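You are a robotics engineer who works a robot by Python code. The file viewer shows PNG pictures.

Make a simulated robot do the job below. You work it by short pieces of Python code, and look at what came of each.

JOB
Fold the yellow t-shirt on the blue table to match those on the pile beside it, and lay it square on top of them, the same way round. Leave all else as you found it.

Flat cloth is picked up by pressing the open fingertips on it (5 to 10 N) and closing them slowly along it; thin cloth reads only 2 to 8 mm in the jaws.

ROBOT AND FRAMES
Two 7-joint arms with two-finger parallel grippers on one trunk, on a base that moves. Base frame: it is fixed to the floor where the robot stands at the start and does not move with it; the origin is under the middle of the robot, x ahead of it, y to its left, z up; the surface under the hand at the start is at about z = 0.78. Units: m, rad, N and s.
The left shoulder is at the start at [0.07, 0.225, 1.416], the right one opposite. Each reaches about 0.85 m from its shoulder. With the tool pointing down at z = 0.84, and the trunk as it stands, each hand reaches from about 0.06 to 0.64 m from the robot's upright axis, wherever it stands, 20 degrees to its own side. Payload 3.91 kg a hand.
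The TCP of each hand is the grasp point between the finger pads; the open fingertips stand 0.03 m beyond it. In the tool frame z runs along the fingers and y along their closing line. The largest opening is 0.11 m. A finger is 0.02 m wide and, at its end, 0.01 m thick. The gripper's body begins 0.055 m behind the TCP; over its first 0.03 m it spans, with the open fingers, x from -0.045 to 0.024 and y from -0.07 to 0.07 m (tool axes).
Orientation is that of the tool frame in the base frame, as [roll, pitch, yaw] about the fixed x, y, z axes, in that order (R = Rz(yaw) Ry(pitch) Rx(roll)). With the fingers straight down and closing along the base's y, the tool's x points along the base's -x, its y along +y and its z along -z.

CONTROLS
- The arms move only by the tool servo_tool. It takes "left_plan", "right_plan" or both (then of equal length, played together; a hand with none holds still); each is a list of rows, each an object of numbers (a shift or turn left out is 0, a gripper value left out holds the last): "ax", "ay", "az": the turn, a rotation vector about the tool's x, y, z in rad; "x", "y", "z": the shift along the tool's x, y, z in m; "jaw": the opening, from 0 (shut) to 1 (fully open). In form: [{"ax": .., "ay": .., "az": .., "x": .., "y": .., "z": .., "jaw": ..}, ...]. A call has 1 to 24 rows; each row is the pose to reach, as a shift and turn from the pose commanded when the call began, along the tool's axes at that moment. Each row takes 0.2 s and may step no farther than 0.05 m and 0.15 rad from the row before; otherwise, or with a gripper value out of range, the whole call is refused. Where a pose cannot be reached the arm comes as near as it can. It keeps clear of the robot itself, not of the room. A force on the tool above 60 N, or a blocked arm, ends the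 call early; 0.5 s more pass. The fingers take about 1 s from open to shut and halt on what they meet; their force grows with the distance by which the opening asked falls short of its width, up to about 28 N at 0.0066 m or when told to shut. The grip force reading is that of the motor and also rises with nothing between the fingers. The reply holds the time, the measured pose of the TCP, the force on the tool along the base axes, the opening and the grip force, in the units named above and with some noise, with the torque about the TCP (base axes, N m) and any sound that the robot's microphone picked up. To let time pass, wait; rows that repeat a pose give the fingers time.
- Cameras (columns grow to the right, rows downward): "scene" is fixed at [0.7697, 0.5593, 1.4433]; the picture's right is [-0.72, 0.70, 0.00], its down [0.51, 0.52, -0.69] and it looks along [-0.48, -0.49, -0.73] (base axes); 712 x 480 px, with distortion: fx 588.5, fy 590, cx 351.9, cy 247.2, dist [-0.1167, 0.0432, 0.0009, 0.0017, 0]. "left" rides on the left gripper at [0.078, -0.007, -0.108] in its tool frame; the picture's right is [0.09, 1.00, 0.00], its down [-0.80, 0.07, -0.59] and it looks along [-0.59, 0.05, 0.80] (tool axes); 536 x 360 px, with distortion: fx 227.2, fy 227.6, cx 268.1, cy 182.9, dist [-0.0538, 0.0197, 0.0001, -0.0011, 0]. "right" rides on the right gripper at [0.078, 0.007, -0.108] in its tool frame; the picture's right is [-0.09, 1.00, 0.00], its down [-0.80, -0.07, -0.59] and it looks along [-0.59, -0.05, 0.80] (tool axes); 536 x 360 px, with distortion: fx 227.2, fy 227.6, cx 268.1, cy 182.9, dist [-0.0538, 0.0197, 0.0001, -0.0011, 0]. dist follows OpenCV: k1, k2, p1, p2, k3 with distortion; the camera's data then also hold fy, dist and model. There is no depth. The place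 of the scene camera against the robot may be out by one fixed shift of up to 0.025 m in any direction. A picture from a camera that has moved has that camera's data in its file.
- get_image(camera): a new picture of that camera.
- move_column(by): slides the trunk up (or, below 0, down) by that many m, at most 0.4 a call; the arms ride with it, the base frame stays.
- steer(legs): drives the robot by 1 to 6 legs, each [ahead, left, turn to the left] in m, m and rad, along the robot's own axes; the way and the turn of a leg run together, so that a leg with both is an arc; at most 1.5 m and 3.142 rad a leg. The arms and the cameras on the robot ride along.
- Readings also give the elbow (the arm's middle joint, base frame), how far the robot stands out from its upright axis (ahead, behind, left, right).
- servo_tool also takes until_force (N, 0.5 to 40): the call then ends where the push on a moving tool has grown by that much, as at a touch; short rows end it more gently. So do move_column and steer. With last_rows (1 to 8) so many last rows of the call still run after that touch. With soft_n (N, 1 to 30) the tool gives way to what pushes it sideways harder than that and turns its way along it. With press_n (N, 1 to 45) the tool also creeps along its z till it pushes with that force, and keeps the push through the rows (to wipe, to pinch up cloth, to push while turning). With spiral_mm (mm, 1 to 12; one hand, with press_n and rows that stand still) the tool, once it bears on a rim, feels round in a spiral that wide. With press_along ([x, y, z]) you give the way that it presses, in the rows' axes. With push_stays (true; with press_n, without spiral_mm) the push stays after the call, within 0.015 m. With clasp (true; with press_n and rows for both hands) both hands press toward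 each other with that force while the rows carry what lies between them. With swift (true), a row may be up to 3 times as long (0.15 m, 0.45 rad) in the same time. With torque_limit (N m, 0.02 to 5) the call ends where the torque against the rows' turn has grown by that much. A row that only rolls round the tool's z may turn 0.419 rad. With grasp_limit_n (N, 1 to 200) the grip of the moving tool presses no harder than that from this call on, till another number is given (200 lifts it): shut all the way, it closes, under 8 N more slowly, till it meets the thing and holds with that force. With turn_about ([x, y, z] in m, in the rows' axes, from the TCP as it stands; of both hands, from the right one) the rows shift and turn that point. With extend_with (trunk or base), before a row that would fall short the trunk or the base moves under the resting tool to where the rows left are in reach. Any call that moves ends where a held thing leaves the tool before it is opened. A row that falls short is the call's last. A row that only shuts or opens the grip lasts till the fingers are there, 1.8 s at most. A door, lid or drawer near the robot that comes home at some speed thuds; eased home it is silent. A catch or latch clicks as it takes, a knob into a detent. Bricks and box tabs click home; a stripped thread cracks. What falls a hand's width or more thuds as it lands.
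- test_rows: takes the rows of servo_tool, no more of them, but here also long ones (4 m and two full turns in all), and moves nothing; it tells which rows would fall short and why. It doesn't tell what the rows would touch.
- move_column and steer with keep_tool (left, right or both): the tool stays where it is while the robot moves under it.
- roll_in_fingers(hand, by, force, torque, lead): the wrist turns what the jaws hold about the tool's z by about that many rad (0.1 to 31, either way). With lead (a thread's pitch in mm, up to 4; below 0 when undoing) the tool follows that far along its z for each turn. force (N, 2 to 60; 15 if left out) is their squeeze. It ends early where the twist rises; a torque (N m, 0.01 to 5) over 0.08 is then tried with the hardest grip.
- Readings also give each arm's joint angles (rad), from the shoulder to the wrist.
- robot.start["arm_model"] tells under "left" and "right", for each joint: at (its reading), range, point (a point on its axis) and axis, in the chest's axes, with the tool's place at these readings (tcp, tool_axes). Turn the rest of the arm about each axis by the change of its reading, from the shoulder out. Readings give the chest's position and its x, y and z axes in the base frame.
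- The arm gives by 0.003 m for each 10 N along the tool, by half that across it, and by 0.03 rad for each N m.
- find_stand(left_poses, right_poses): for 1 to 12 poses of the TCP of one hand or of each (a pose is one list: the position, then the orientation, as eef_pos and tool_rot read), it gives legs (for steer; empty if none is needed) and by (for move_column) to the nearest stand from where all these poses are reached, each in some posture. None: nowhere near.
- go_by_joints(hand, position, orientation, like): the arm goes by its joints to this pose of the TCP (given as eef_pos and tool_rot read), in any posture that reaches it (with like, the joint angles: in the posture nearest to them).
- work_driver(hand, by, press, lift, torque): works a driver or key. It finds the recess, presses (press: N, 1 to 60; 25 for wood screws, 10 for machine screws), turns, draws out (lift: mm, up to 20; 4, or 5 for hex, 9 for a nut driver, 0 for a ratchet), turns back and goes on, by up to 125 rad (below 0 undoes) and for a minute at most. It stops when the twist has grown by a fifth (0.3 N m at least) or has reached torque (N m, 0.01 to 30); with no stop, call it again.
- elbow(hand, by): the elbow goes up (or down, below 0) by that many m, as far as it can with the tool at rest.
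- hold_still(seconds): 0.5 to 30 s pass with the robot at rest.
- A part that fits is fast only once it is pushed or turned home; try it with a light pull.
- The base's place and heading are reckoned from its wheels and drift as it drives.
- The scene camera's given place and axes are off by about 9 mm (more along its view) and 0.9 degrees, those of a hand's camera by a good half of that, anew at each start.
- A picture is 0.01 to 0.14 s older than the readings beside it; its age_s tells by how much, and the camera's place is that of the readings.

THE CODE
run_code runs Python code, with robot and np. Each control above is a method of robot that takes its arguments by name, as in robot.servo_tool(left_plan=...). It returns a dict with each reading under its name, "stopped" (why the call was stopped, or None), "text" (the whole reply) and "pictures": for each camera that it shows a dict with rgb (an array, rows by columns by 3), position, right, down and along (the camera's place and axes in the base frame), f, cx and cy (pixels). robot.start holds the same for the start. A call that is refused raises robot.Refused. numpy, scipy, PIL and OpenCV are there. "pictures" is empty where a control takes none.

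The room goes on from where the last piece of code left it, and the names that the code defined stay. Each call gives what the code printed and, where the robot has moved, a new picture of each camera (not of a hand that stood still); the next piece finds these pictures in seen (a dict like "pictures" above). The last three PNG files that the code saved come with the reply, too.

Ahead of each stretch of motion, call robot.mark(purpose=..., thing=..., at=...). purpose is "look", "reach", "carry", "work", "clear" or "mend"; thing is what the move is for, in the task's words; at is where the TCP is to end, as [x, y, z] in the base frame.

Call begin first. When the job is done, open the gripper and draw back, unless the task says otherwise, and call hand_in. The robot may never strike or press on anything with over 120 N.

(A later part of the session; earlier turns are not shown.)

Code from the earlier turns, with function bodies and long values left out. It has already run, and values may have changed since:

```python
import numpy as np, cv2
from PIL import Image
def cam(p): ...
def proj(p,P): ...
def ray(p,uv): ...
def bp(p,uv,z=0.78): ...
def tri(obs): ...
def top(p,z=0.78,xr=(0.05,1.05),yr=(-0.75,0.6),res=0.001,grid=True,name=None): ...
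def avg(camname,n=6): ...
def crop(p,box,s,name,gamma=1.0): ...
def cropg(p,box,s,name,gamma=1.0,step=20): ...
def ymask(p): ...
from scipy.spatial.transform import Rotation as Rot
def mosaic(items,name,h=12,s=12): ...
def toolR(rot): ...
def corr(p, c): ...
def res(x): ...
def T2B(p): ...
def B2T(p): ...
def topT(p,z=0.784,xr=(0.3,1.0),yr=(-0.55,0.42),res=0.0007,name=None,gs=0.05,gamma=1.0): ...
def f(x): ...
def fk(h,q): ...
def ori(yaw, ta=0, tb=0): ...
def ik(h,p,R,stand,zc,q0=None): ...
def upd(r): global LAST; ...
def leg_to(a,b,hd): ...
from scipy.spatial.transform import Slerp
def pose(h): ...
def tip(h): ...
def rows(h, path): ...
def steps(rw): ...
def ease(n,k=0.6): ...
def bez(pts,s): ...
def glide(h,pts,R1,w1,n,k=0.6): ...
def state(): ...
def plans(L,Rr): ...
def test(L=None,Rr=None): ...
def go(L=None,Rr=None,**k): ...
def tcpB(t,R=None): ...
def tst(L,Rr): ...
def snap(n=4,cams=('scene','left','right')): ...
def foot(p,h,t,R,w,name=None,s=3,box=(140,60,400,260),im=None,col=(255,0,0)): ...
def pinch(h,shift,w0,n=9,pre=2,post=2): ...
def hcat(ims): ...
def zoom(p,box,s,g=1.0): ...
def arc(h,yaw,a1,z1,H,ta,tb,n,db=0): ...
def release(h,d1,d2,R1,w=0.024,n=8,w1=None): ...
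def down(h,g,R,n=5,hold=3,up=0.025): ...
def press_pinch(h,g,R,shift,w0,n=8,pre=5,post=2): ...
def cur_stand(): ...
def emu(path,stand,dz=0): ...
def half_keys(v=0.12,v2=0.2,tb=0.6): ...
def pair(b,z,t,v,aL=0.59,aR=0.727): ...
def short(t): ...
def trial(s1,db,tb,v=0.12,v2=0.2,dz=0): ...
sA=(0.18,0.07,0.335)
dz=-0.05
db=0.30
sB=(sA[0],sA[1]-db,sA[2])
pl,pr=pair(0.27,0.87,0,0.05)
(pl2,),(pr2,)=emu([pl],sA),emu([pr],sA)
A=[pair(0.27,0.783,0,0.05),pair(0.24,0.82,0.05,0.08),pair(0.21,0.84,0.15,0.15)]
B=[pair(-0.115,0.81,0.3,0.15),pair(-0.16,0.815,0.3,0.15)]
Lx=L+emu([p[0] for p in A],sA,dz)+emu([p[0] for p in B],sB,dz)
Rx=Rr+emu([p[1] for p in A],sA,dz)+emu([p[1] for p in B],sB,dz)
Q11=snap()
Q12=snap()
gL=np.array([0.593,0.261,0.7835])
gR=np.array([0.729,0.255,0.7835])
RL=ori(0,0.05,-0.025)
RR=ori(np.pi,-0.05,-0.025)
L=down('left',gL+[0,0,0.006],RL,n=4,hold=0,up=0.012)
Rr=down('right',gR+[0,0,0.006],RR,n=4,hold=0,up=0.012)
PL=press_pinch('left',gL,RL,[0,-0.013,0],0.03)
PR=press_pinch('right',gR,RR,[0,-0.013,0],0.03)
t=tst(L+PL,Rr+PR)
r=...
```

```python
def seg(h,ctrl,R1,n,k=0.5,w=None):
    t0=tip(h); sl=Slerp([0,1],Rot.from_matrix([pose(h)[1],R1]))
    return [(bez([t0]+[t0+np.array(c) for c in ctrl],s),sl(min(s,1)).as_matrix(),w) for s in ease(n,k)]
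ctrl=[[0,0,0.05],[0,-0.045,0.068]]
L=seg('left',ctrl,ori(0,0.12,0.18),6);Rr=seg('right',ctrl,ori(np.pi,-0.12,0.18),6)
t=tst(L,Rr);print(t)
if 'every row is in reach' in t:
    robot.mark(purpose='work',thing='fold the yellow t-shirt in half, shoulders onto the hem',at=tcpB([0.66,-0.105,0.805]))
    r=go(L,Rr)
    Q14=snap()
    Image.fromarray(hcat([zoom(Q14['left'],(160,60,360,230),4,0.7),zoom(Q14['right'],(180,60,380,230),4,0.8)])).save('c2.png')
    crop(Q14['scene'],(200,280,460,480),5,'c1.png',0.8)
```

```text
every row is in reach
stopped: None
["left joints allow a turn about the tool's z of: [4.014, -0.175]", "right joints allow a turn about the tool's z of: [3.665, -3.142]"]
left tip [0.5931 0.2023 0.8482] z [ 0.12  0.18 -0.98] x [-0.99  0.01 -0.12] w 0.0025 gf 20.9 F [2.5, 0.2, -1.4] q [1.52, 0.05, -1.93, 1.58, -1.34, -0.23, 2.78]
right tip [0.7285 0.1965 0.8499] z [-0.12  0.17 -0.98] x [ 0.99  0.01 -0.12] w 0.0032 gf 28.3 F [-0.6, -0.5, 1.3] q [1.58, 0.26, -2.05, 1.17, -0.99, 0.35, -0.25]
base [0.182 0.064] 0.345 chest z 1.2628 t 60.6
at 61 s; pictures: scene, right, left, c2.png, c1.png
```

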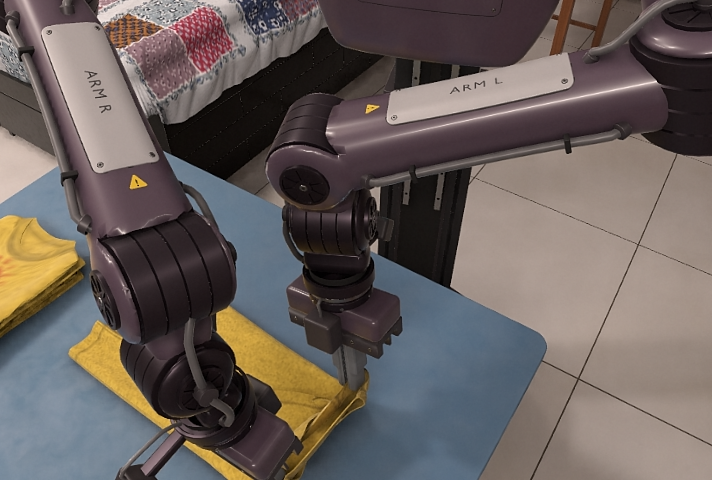

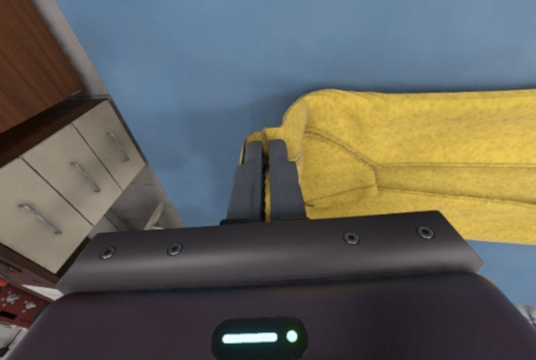

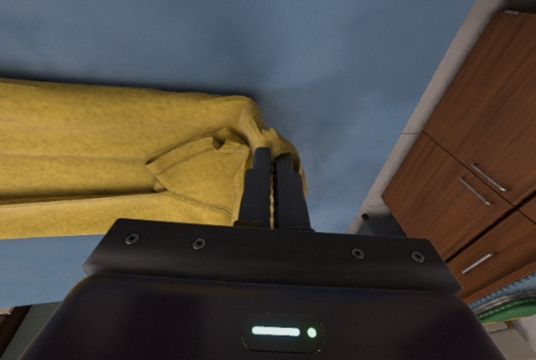

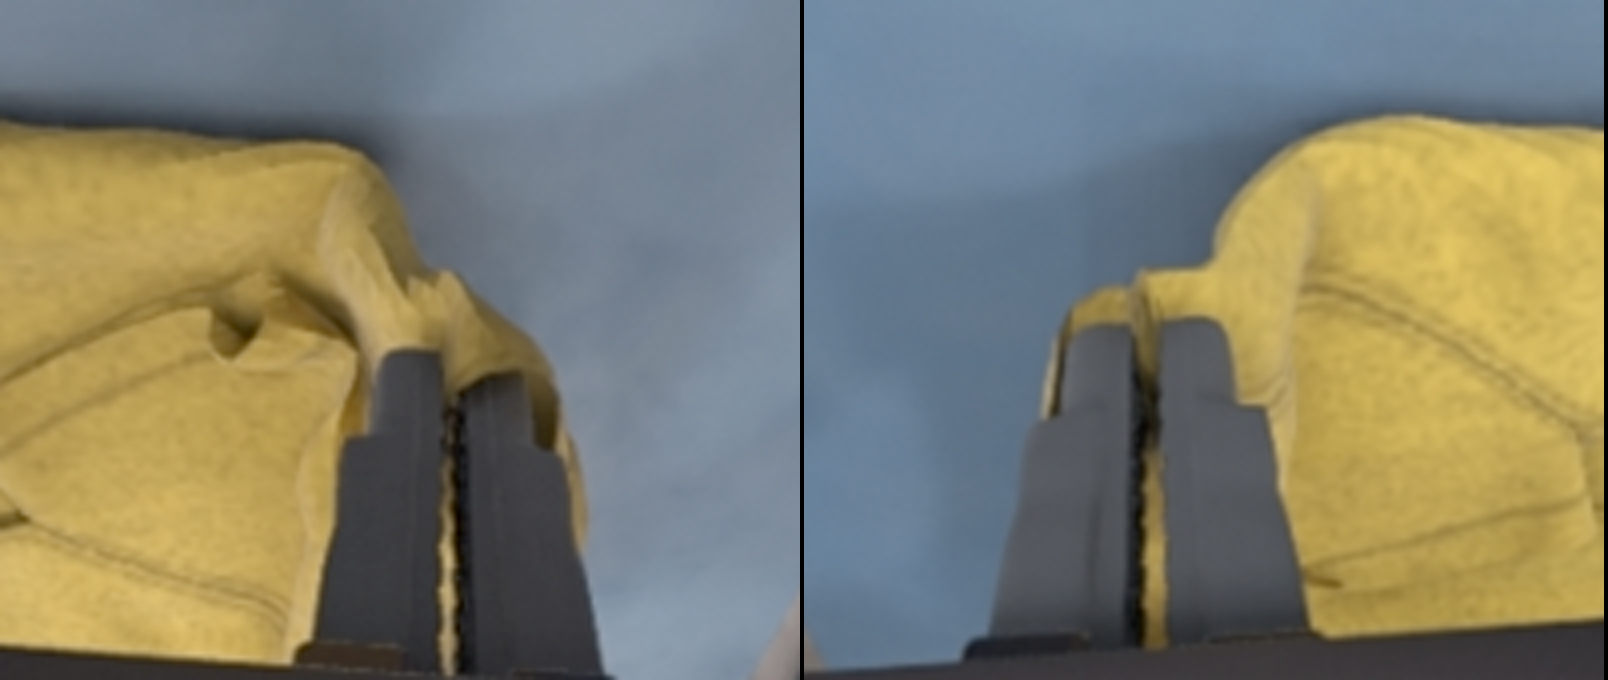

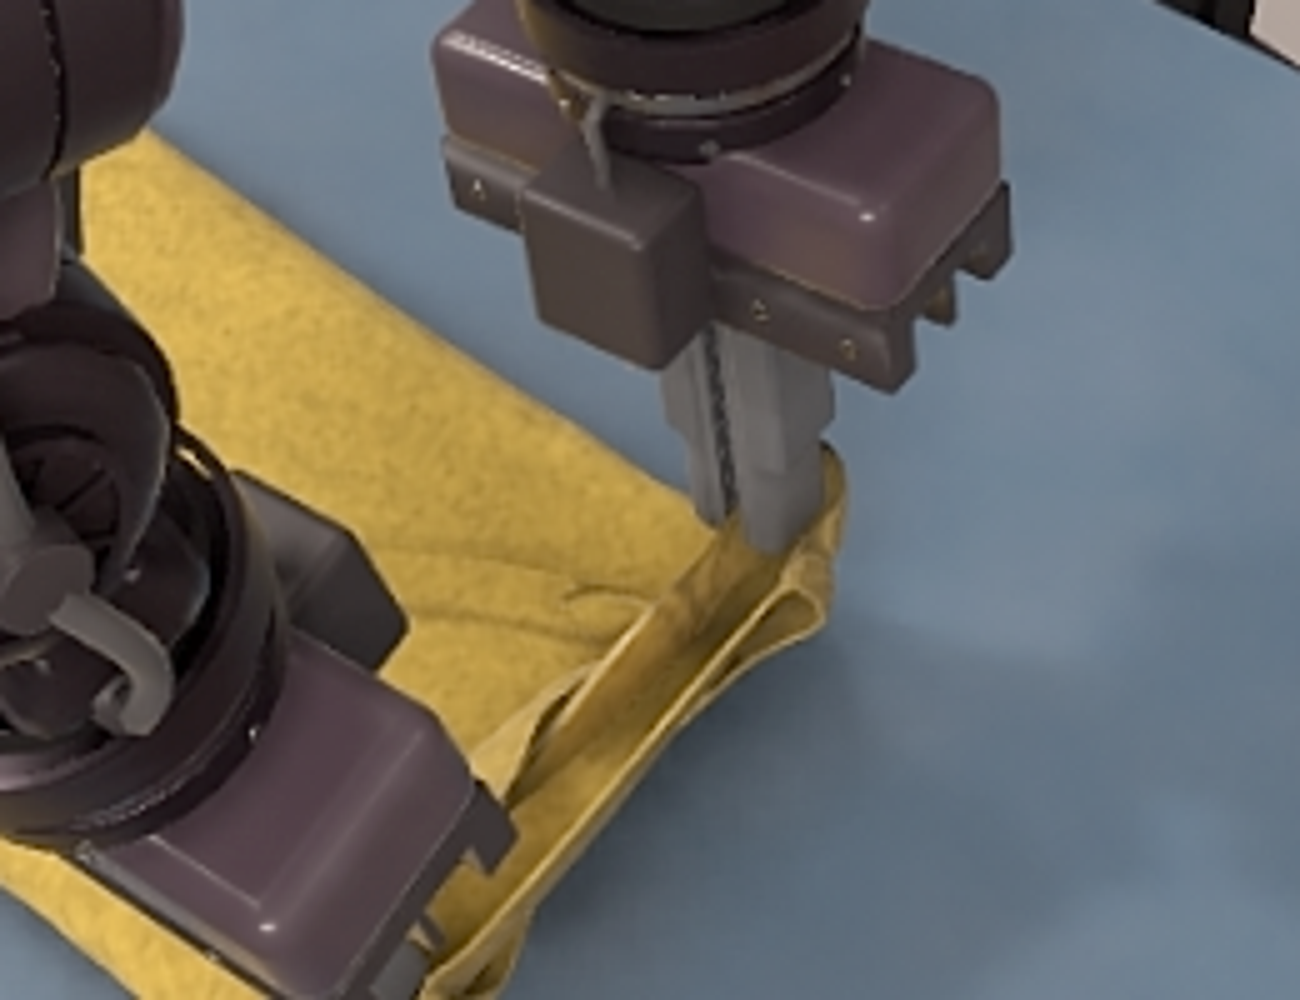

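```python
c=cur_stand(); sB=(c[0],c[1]-0.29,c[2])
B=[pair(-0.115,0.808,0.3,0.12,0.593,0.728),pair(-0.16,0.815,0.3,0.12,0.593,0.728),pair(-0.15,0.87,0.1,0.1,0.593,0.728)]
print(tst(emu([p[0] for p in B],sB),emu([p[1] for p in B],sB)))
leg=leg_to(*sB);print(leg)
r=upd(robot.steer(legs=[leg]));print(r['stopped']);state()
Q15=snap()
topT(Q15['scene'],z=0.79,name='c1.png',xr=(0.45,0.92),yr=(-0.25,0.38),res=0.0005)
Image.fromarray(hcat([topT(Q15['left'],z=0.786,xr=(0.5,0.8),yr=(-0.25,0.15),res=0.0005),topT(Q15['right'],z=0.786,xr=(0.5,0.8),yr=(-0.25,0.15),res=0.0005)])).save('c3.png')
```

```text
every row is in reach
[-0.09807703640185947, -0.2729118812558888, 0.0]
None
left tip [ 0.59   -0.0814  0.8488] z [ 0.12  0.18 -0.98] x [-0.99  0.01 -0.12] w 0.0025 gf 20.8 F [1.0, 0.9, -1.7] q [1.52, 0.05, -1.93, 1.58, -1.34, -0.23, 2.78]
right tip [ 0.7254 -0.0863  0.8503] z [-0.12  0.17 -0.98] x [ 0.99  0.01 -0.12] w 0.0032 gf 28.7 F [0.2, 0.6, 1.0] q [1.58, 0.27, -2.05, 1.17, -0.99, 0.35, -0.25]
base [ 0.175 -0.217] 0.344 chest z 1.2628 t 63.1
at 63 s; pictures: scene, right, left, c1.png, c3.png
```

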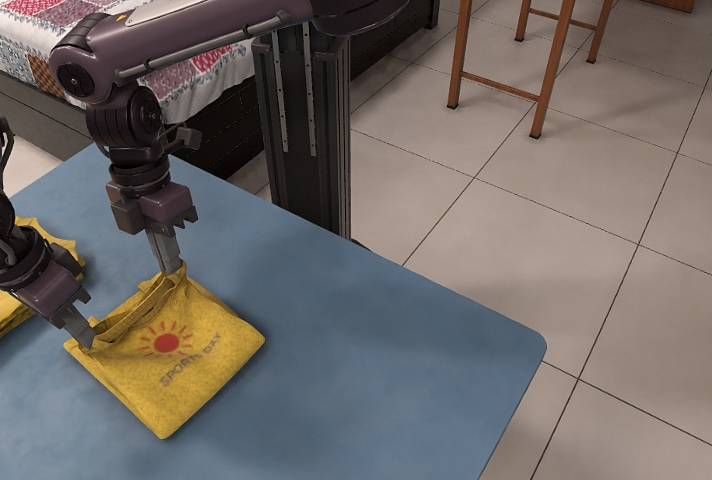

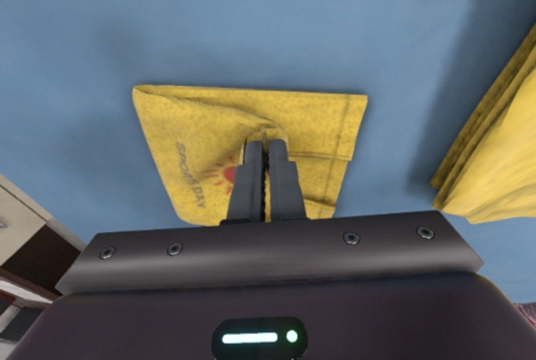

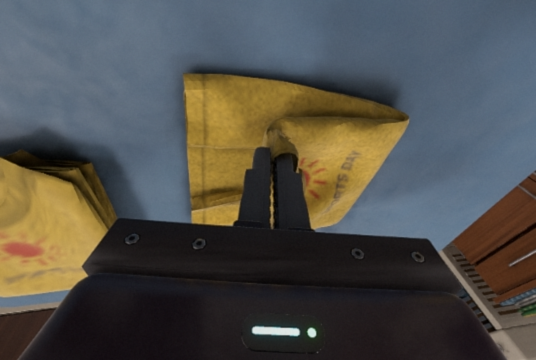

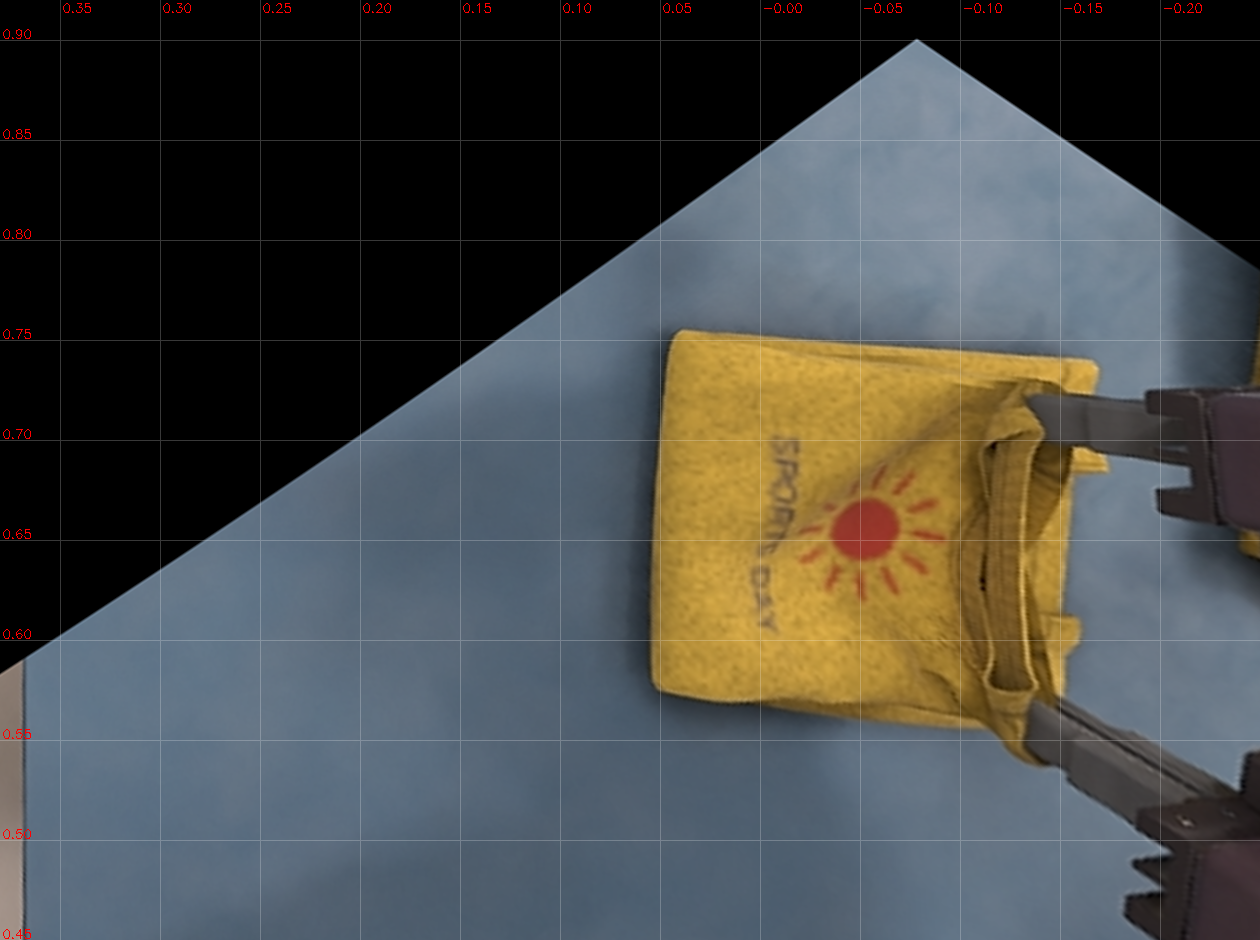

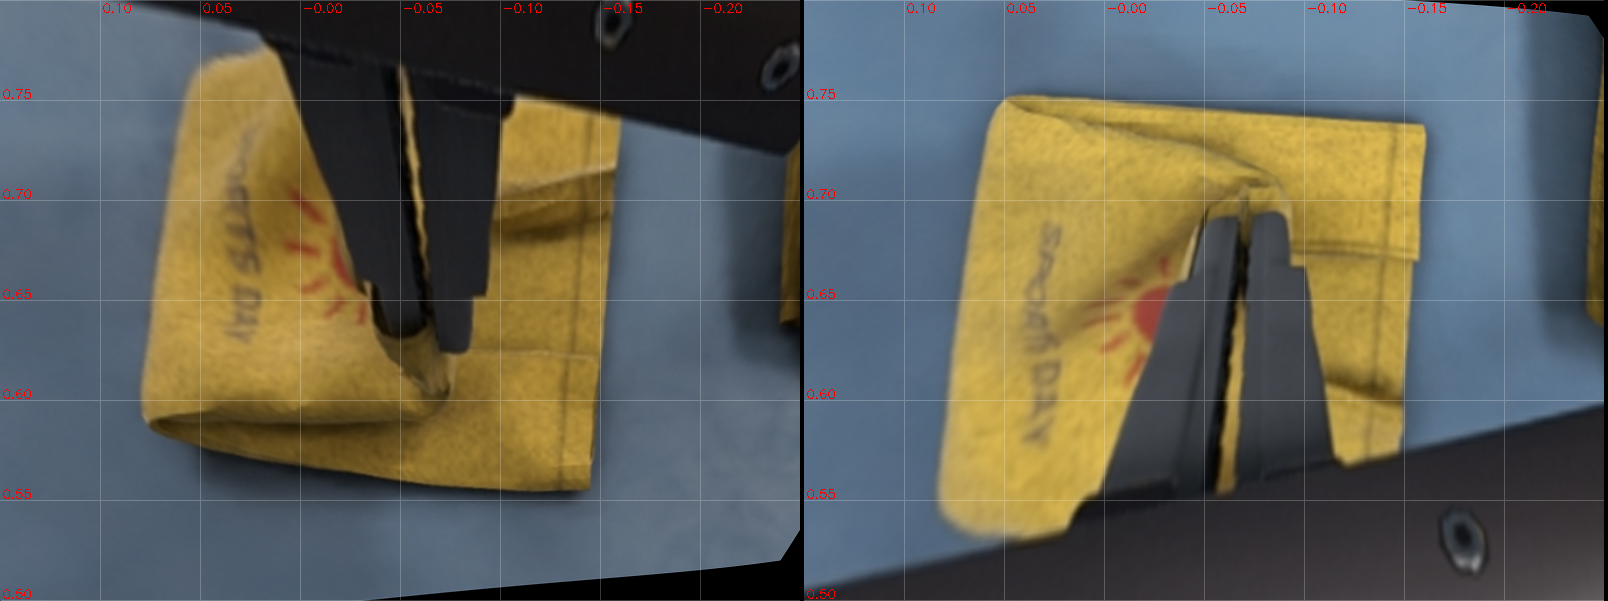

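```python
def segto(h,pts,R1,n,k=0.6,w=None):
    t0=tip(h); sl=Slerp([0,1],Rot.from_matrix([pose(h)[1],R1]))
    return [(bez([t0]+[np.array(c) for c in pts],s),sl(min(s,1)).as_matrix(),w) for s in ease(n,k)]
for tb in (0.4,0.35,0.3,0.25,0.2):
    RL=ori(-0.05,0.1,tb);RR=ori(np.pi-0.05,-0.1,tb)
    L=segto('left',[[0.583,-0.105,0.835],[0.581,-0.107,0.808]],RL,6);Rr=segto('right',[[0.719,-0.115,0.835],[0.717,-0.118,0.808]],RR,6)
    Lx=L+[([0.579,-0.15,0.815],RL,None),([0.579,-0.15,0.86],ori(-0.05,0.1,0.1),None)];Rx=Rr+[([0.715,-0.16,0.815],RR,None),([0.715,-0.16,0.86],ori(np.pi-0.05,-0.1,0.1),None)]
    t=tst(Lx,Rx);print(tb,short(t))
    if 'every row is in reach' in t: break
if 'every row is in reach' in t:
    r=go(L,Rr)
    Q16=snap()
    topT(Q16['scene'],z=0.795,name='c1.png',xr=(0.5,0.82),yr=(-0.25,0.12),res=0.00035)
    Image.fromarray(hcat([topT(Q16['left'],z=0.786,xr=(0.5,0.8),yr=(-0.25,0.15),res=0.0005),topT(Q16['right'],z=0.786,xr=(0.5,0.8),yr=(-0.25,0.15),res=0.0005)])).save('c3.png')
```

```text
0.4 left hand would fall short: row 7 (row 7: the arm would meet the robot's body; short by 0.019 m and 0.0 rad
0.35 every row is in reach
stopped: None
["left joints allow a turn about the tool's z of: [1.571, -0.175]", "right joints allow a turn about the tool's z of: [3.665, -2.967]"]
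left tip [ 0.5814 -0.1068  0.8082] z [ 0.1   0.34 -0.94] x [-0.99  0.06 -0.08] w 0.0025 gf 20.9 F [1.6, 0.4, -1.8] q [1.46, -0.23, -2.08, 1.35, -1.38, -0.2, 2.81]
right tip [ 0.7167 -0.1177  0.8078] z [-0.09  0.34 -0.94] x [ 0.99 -0.03 -0.11] w 0.0032 gf 27.2 F [1.4, 0.0, 1.8] q [1.47, 0.51, -2.02, 1.36, -0.76, 0.22, -0.27]
base [ 0.175 -0.217] 0.344 chest z 1.2627 t 64.9
at 65 s; pictures: scene, right, left, c1.png, c3.png
```

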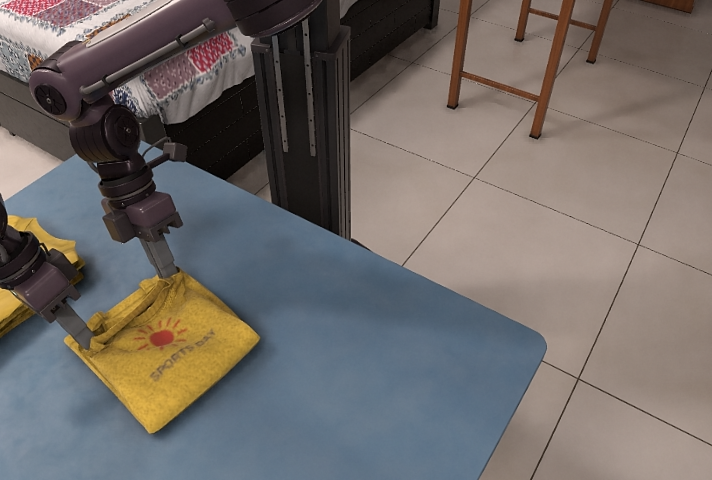

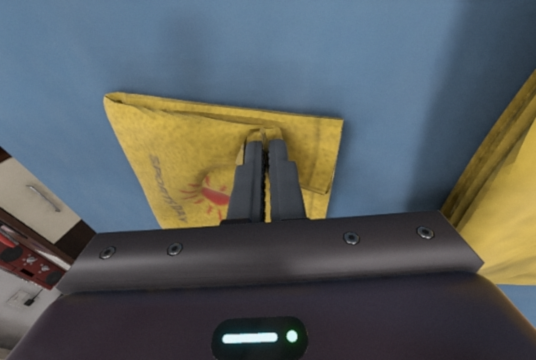

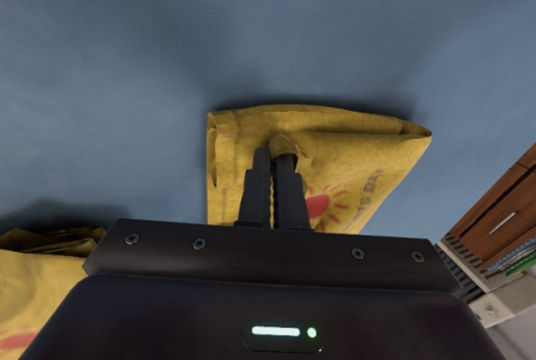

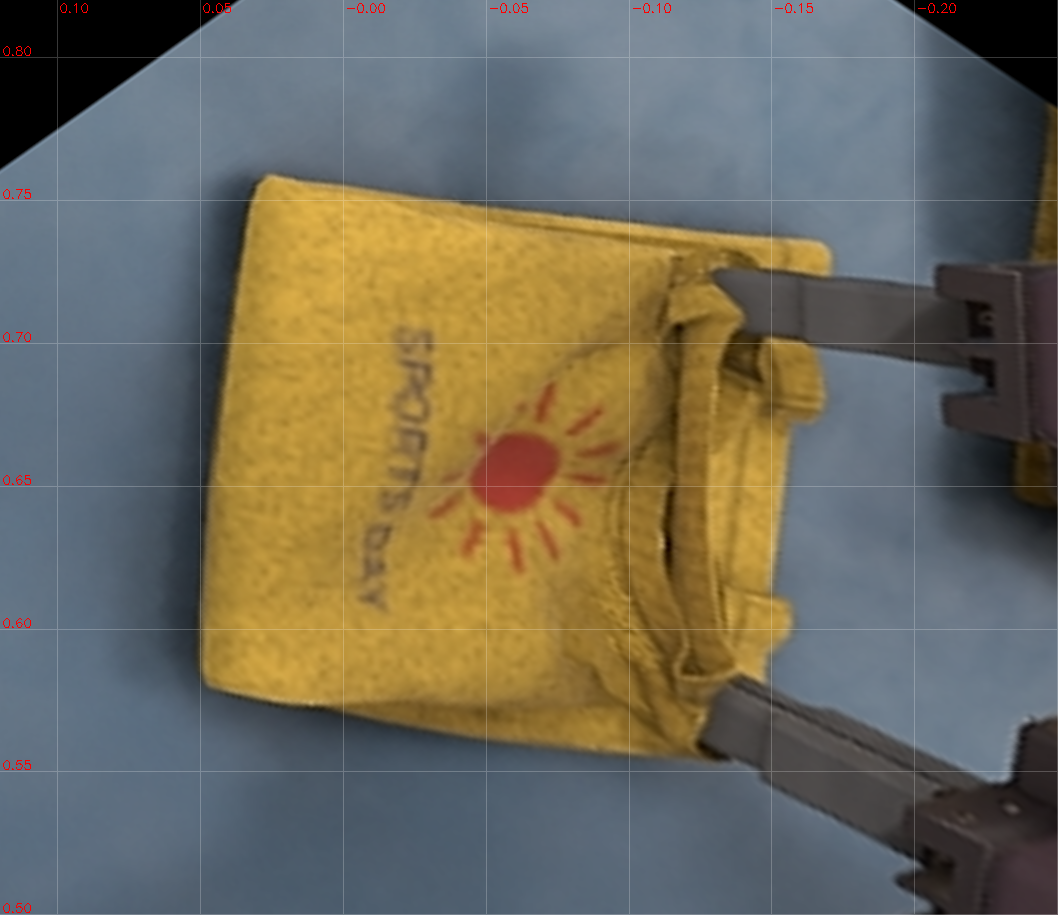

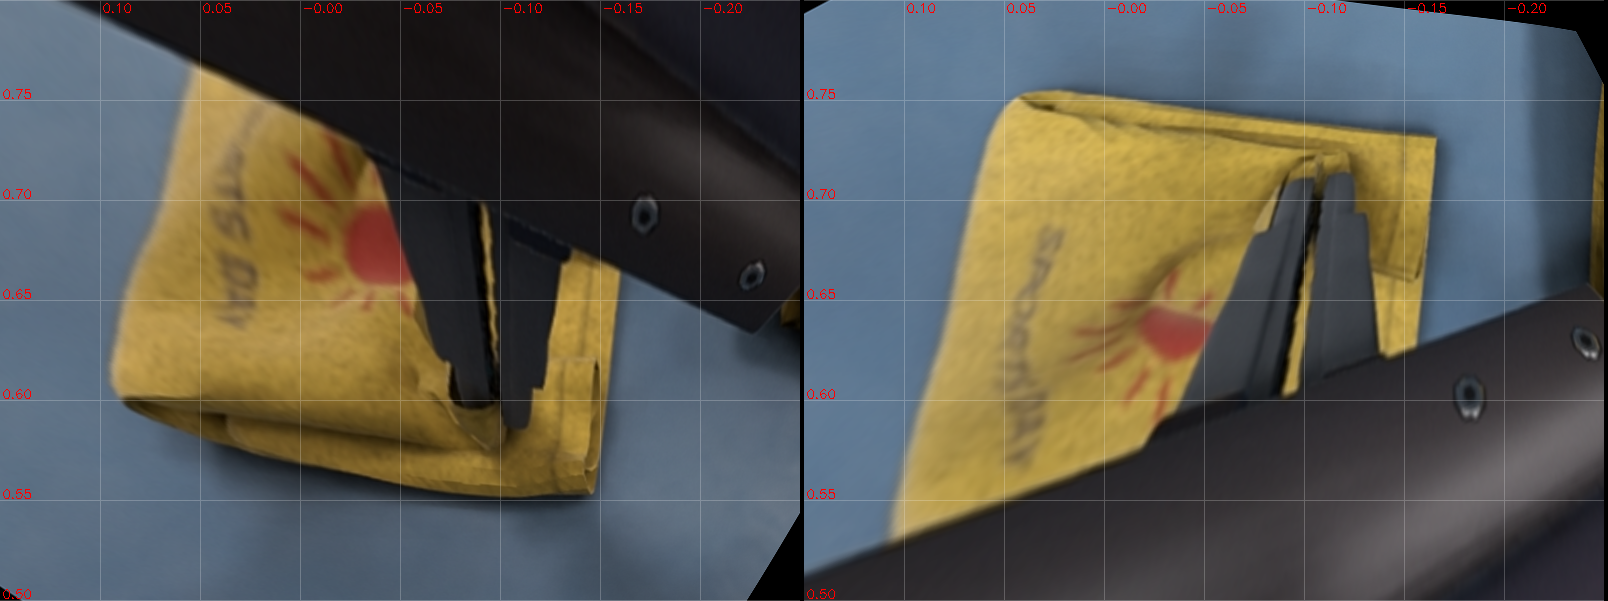

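```python
def release2(h,ctrl,R1,w=0.02,n=7,w1=0.03):
    t=tip(h);R=pose(h)[1]
    out=[(t,R,0.011),(t,R,w),(t,R,w)]
    sl=Slerp([0,1],Rot.from_matrix([R,R1]))
    for s in ease(n,0.5):
        out.append((bez([t]+[t+np.array(c) for c in ctrl],s),sl(np.clip((s-0.1)/0.9,0,1)).as_matrix(),w if s<0.6 else w1))
    return out
ctrl=[[-0.003,-0.045,0.0],[-0.004,-0.07,0.02],[0,-0.03,0.085]]
L=release2('left',ctrl,ori(-0.08,0.06,0),n=8);Rr=release2('right',ctrl,ori(np.pi-0.08,-0.06,0),n=8)
print(np.array([p[0] for p in L]).round(3))
t=tst(L,Rr);print(t)
if 'every row is in reach' in t:
    robot.mark(purpose='clear',thing='shoulders of the yellow t-shirt',at=tcpB(L[-1][0]))
    r=go(L,Rr)
    Q17=snap()
    topT(Q17['scene'],z=0.795,name='c1.png',xr=(0.5,0.82),yr=(-0.25,0.12),res=0.00035)
    Image.fromarray(hcat([topT(Q17['left'],z=0.795,xr=(0.5,0.8),yr=(-0.25,0.15),res=0.0005),topT(Q17['right'],z=0.795,xr=(0.5,0.8),yr=(-0.25,0.15),res=0.0005)])).save('c3.png')
```

```text
[[ 0.581 -0.107  0.808]
 [ 0.581 -0.107  0.808]
 [ 0.581 -0.107  0.808]
 [ 0.581 -0.117  0.809]
 [ 0.58  -0.131  0.811]
 [ 0.579 -0.144  0.816]
 [ 0.579 -0.154  0.826]
 [ 0.579 -0.157  0.841]
 [ 0.58  -0.153  0.86 ]
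 [ 0.581 -0.145  0.878]
 [ 0.581 -0.137  0.893]]
every row is in reach
stopped: None
["left joints allow a turn about the tool's z of: [4.363, -0.349]", "right joints allow a turn about the tool's z of: [3.142, -3.142]"]
left tip [ 0.5812 -0.1358  0.8931] z [ 0.07  0.   -1.  ] x [-0.99  0.08 -0.06] w 0.0306 gf 0.1 F [0.2, 0.8, -1.1] q [1.58, 0.06, -1.83, 1.64, -1.3, -0.07, 2.72]
right tip [ 0.7168 -0.1473  0.8931] z [-0.07  0.   -1.  ] x [ 1.   -0.08 -0.06] w 0.0302 gf 0.1 F [1.9, -1.5, 1.4] q [1.7, 0.36, -2.02, 1.38, -1.2, 0.25, -0.13]
base [ 0.175 -0.217] 0.344 chest z 1.2628 t 73.0
at 73 s; pictures: scene, right, left, c1.png, c3.png
```

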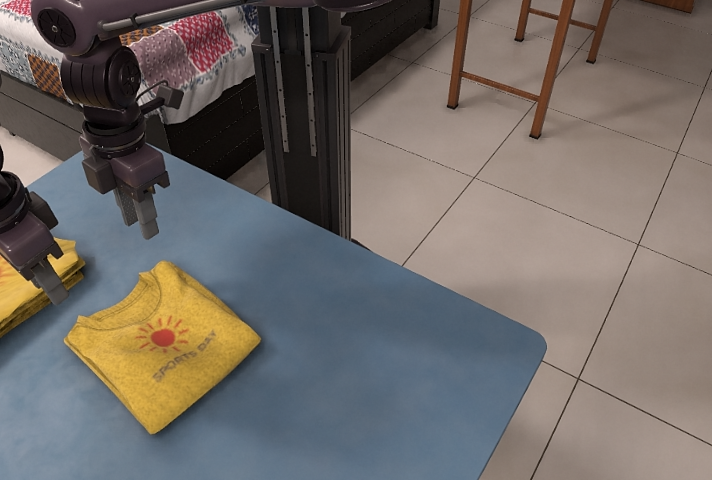

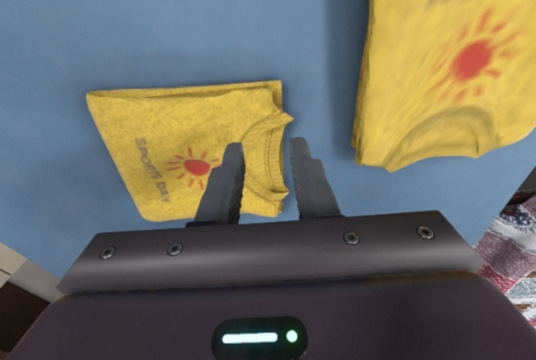

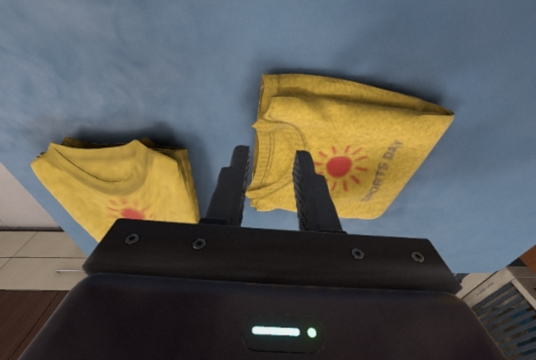

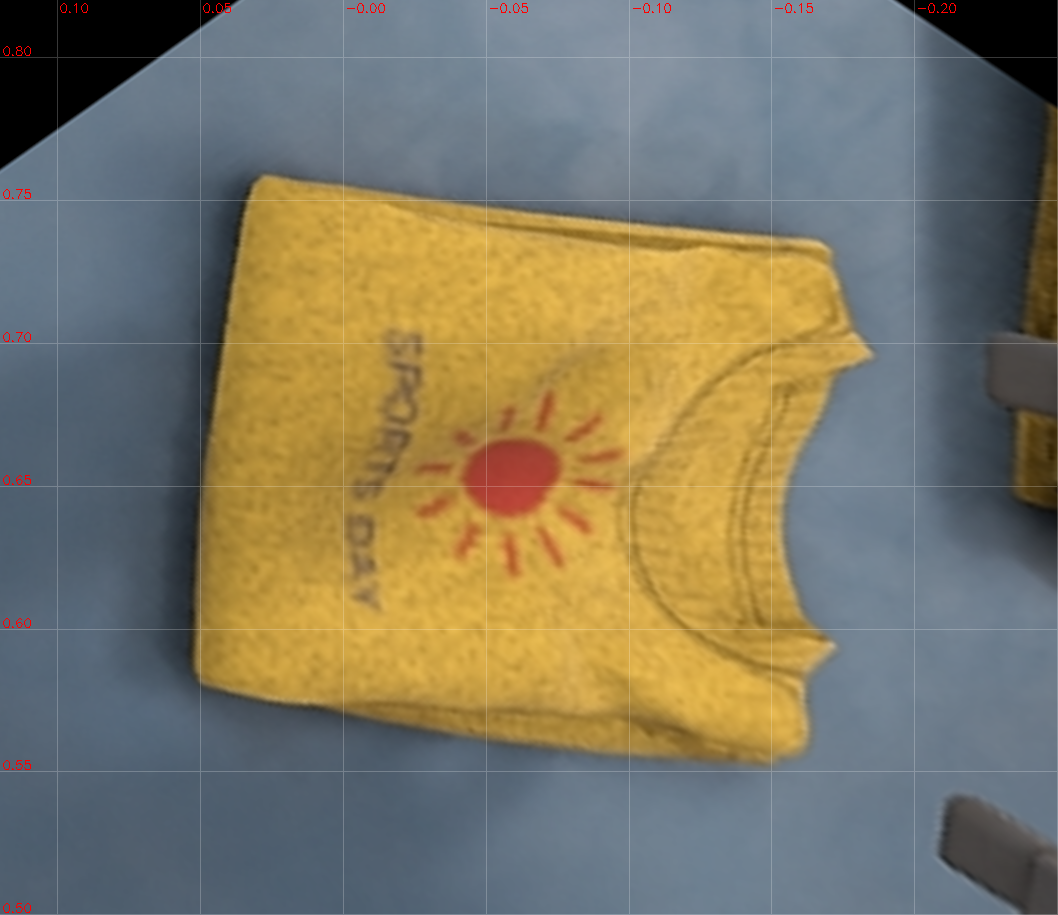

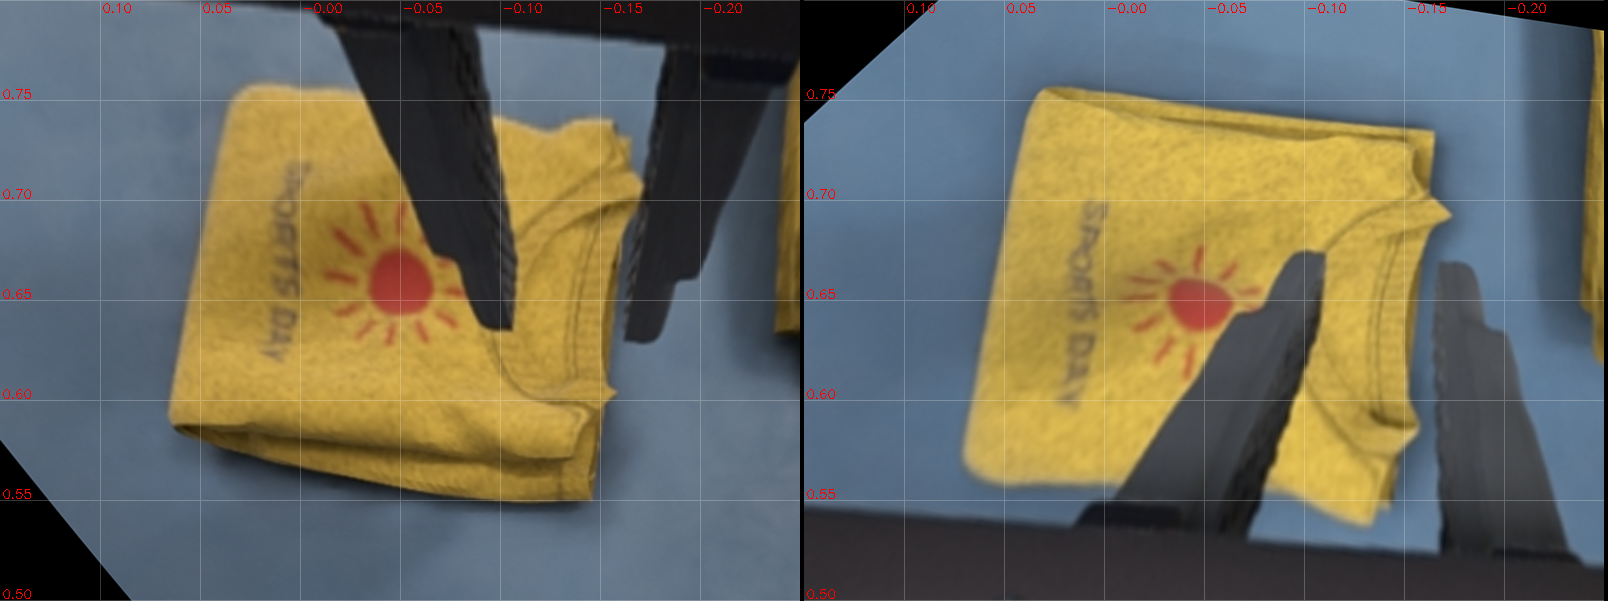

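```python
cropg(Q17['left'],(230,60,470,230),6,'c1.png',0.8,step=10)
cropg(Q17['right'],(70,65,310,235),6,'c2.png',0.8,step=10)
cropg(Q17['scene'],(50,245,280,445),6,'c3.png',0.8,step=10)
```

```text
at 73 s; pictures: c1.png, c2.png, c3.png
```

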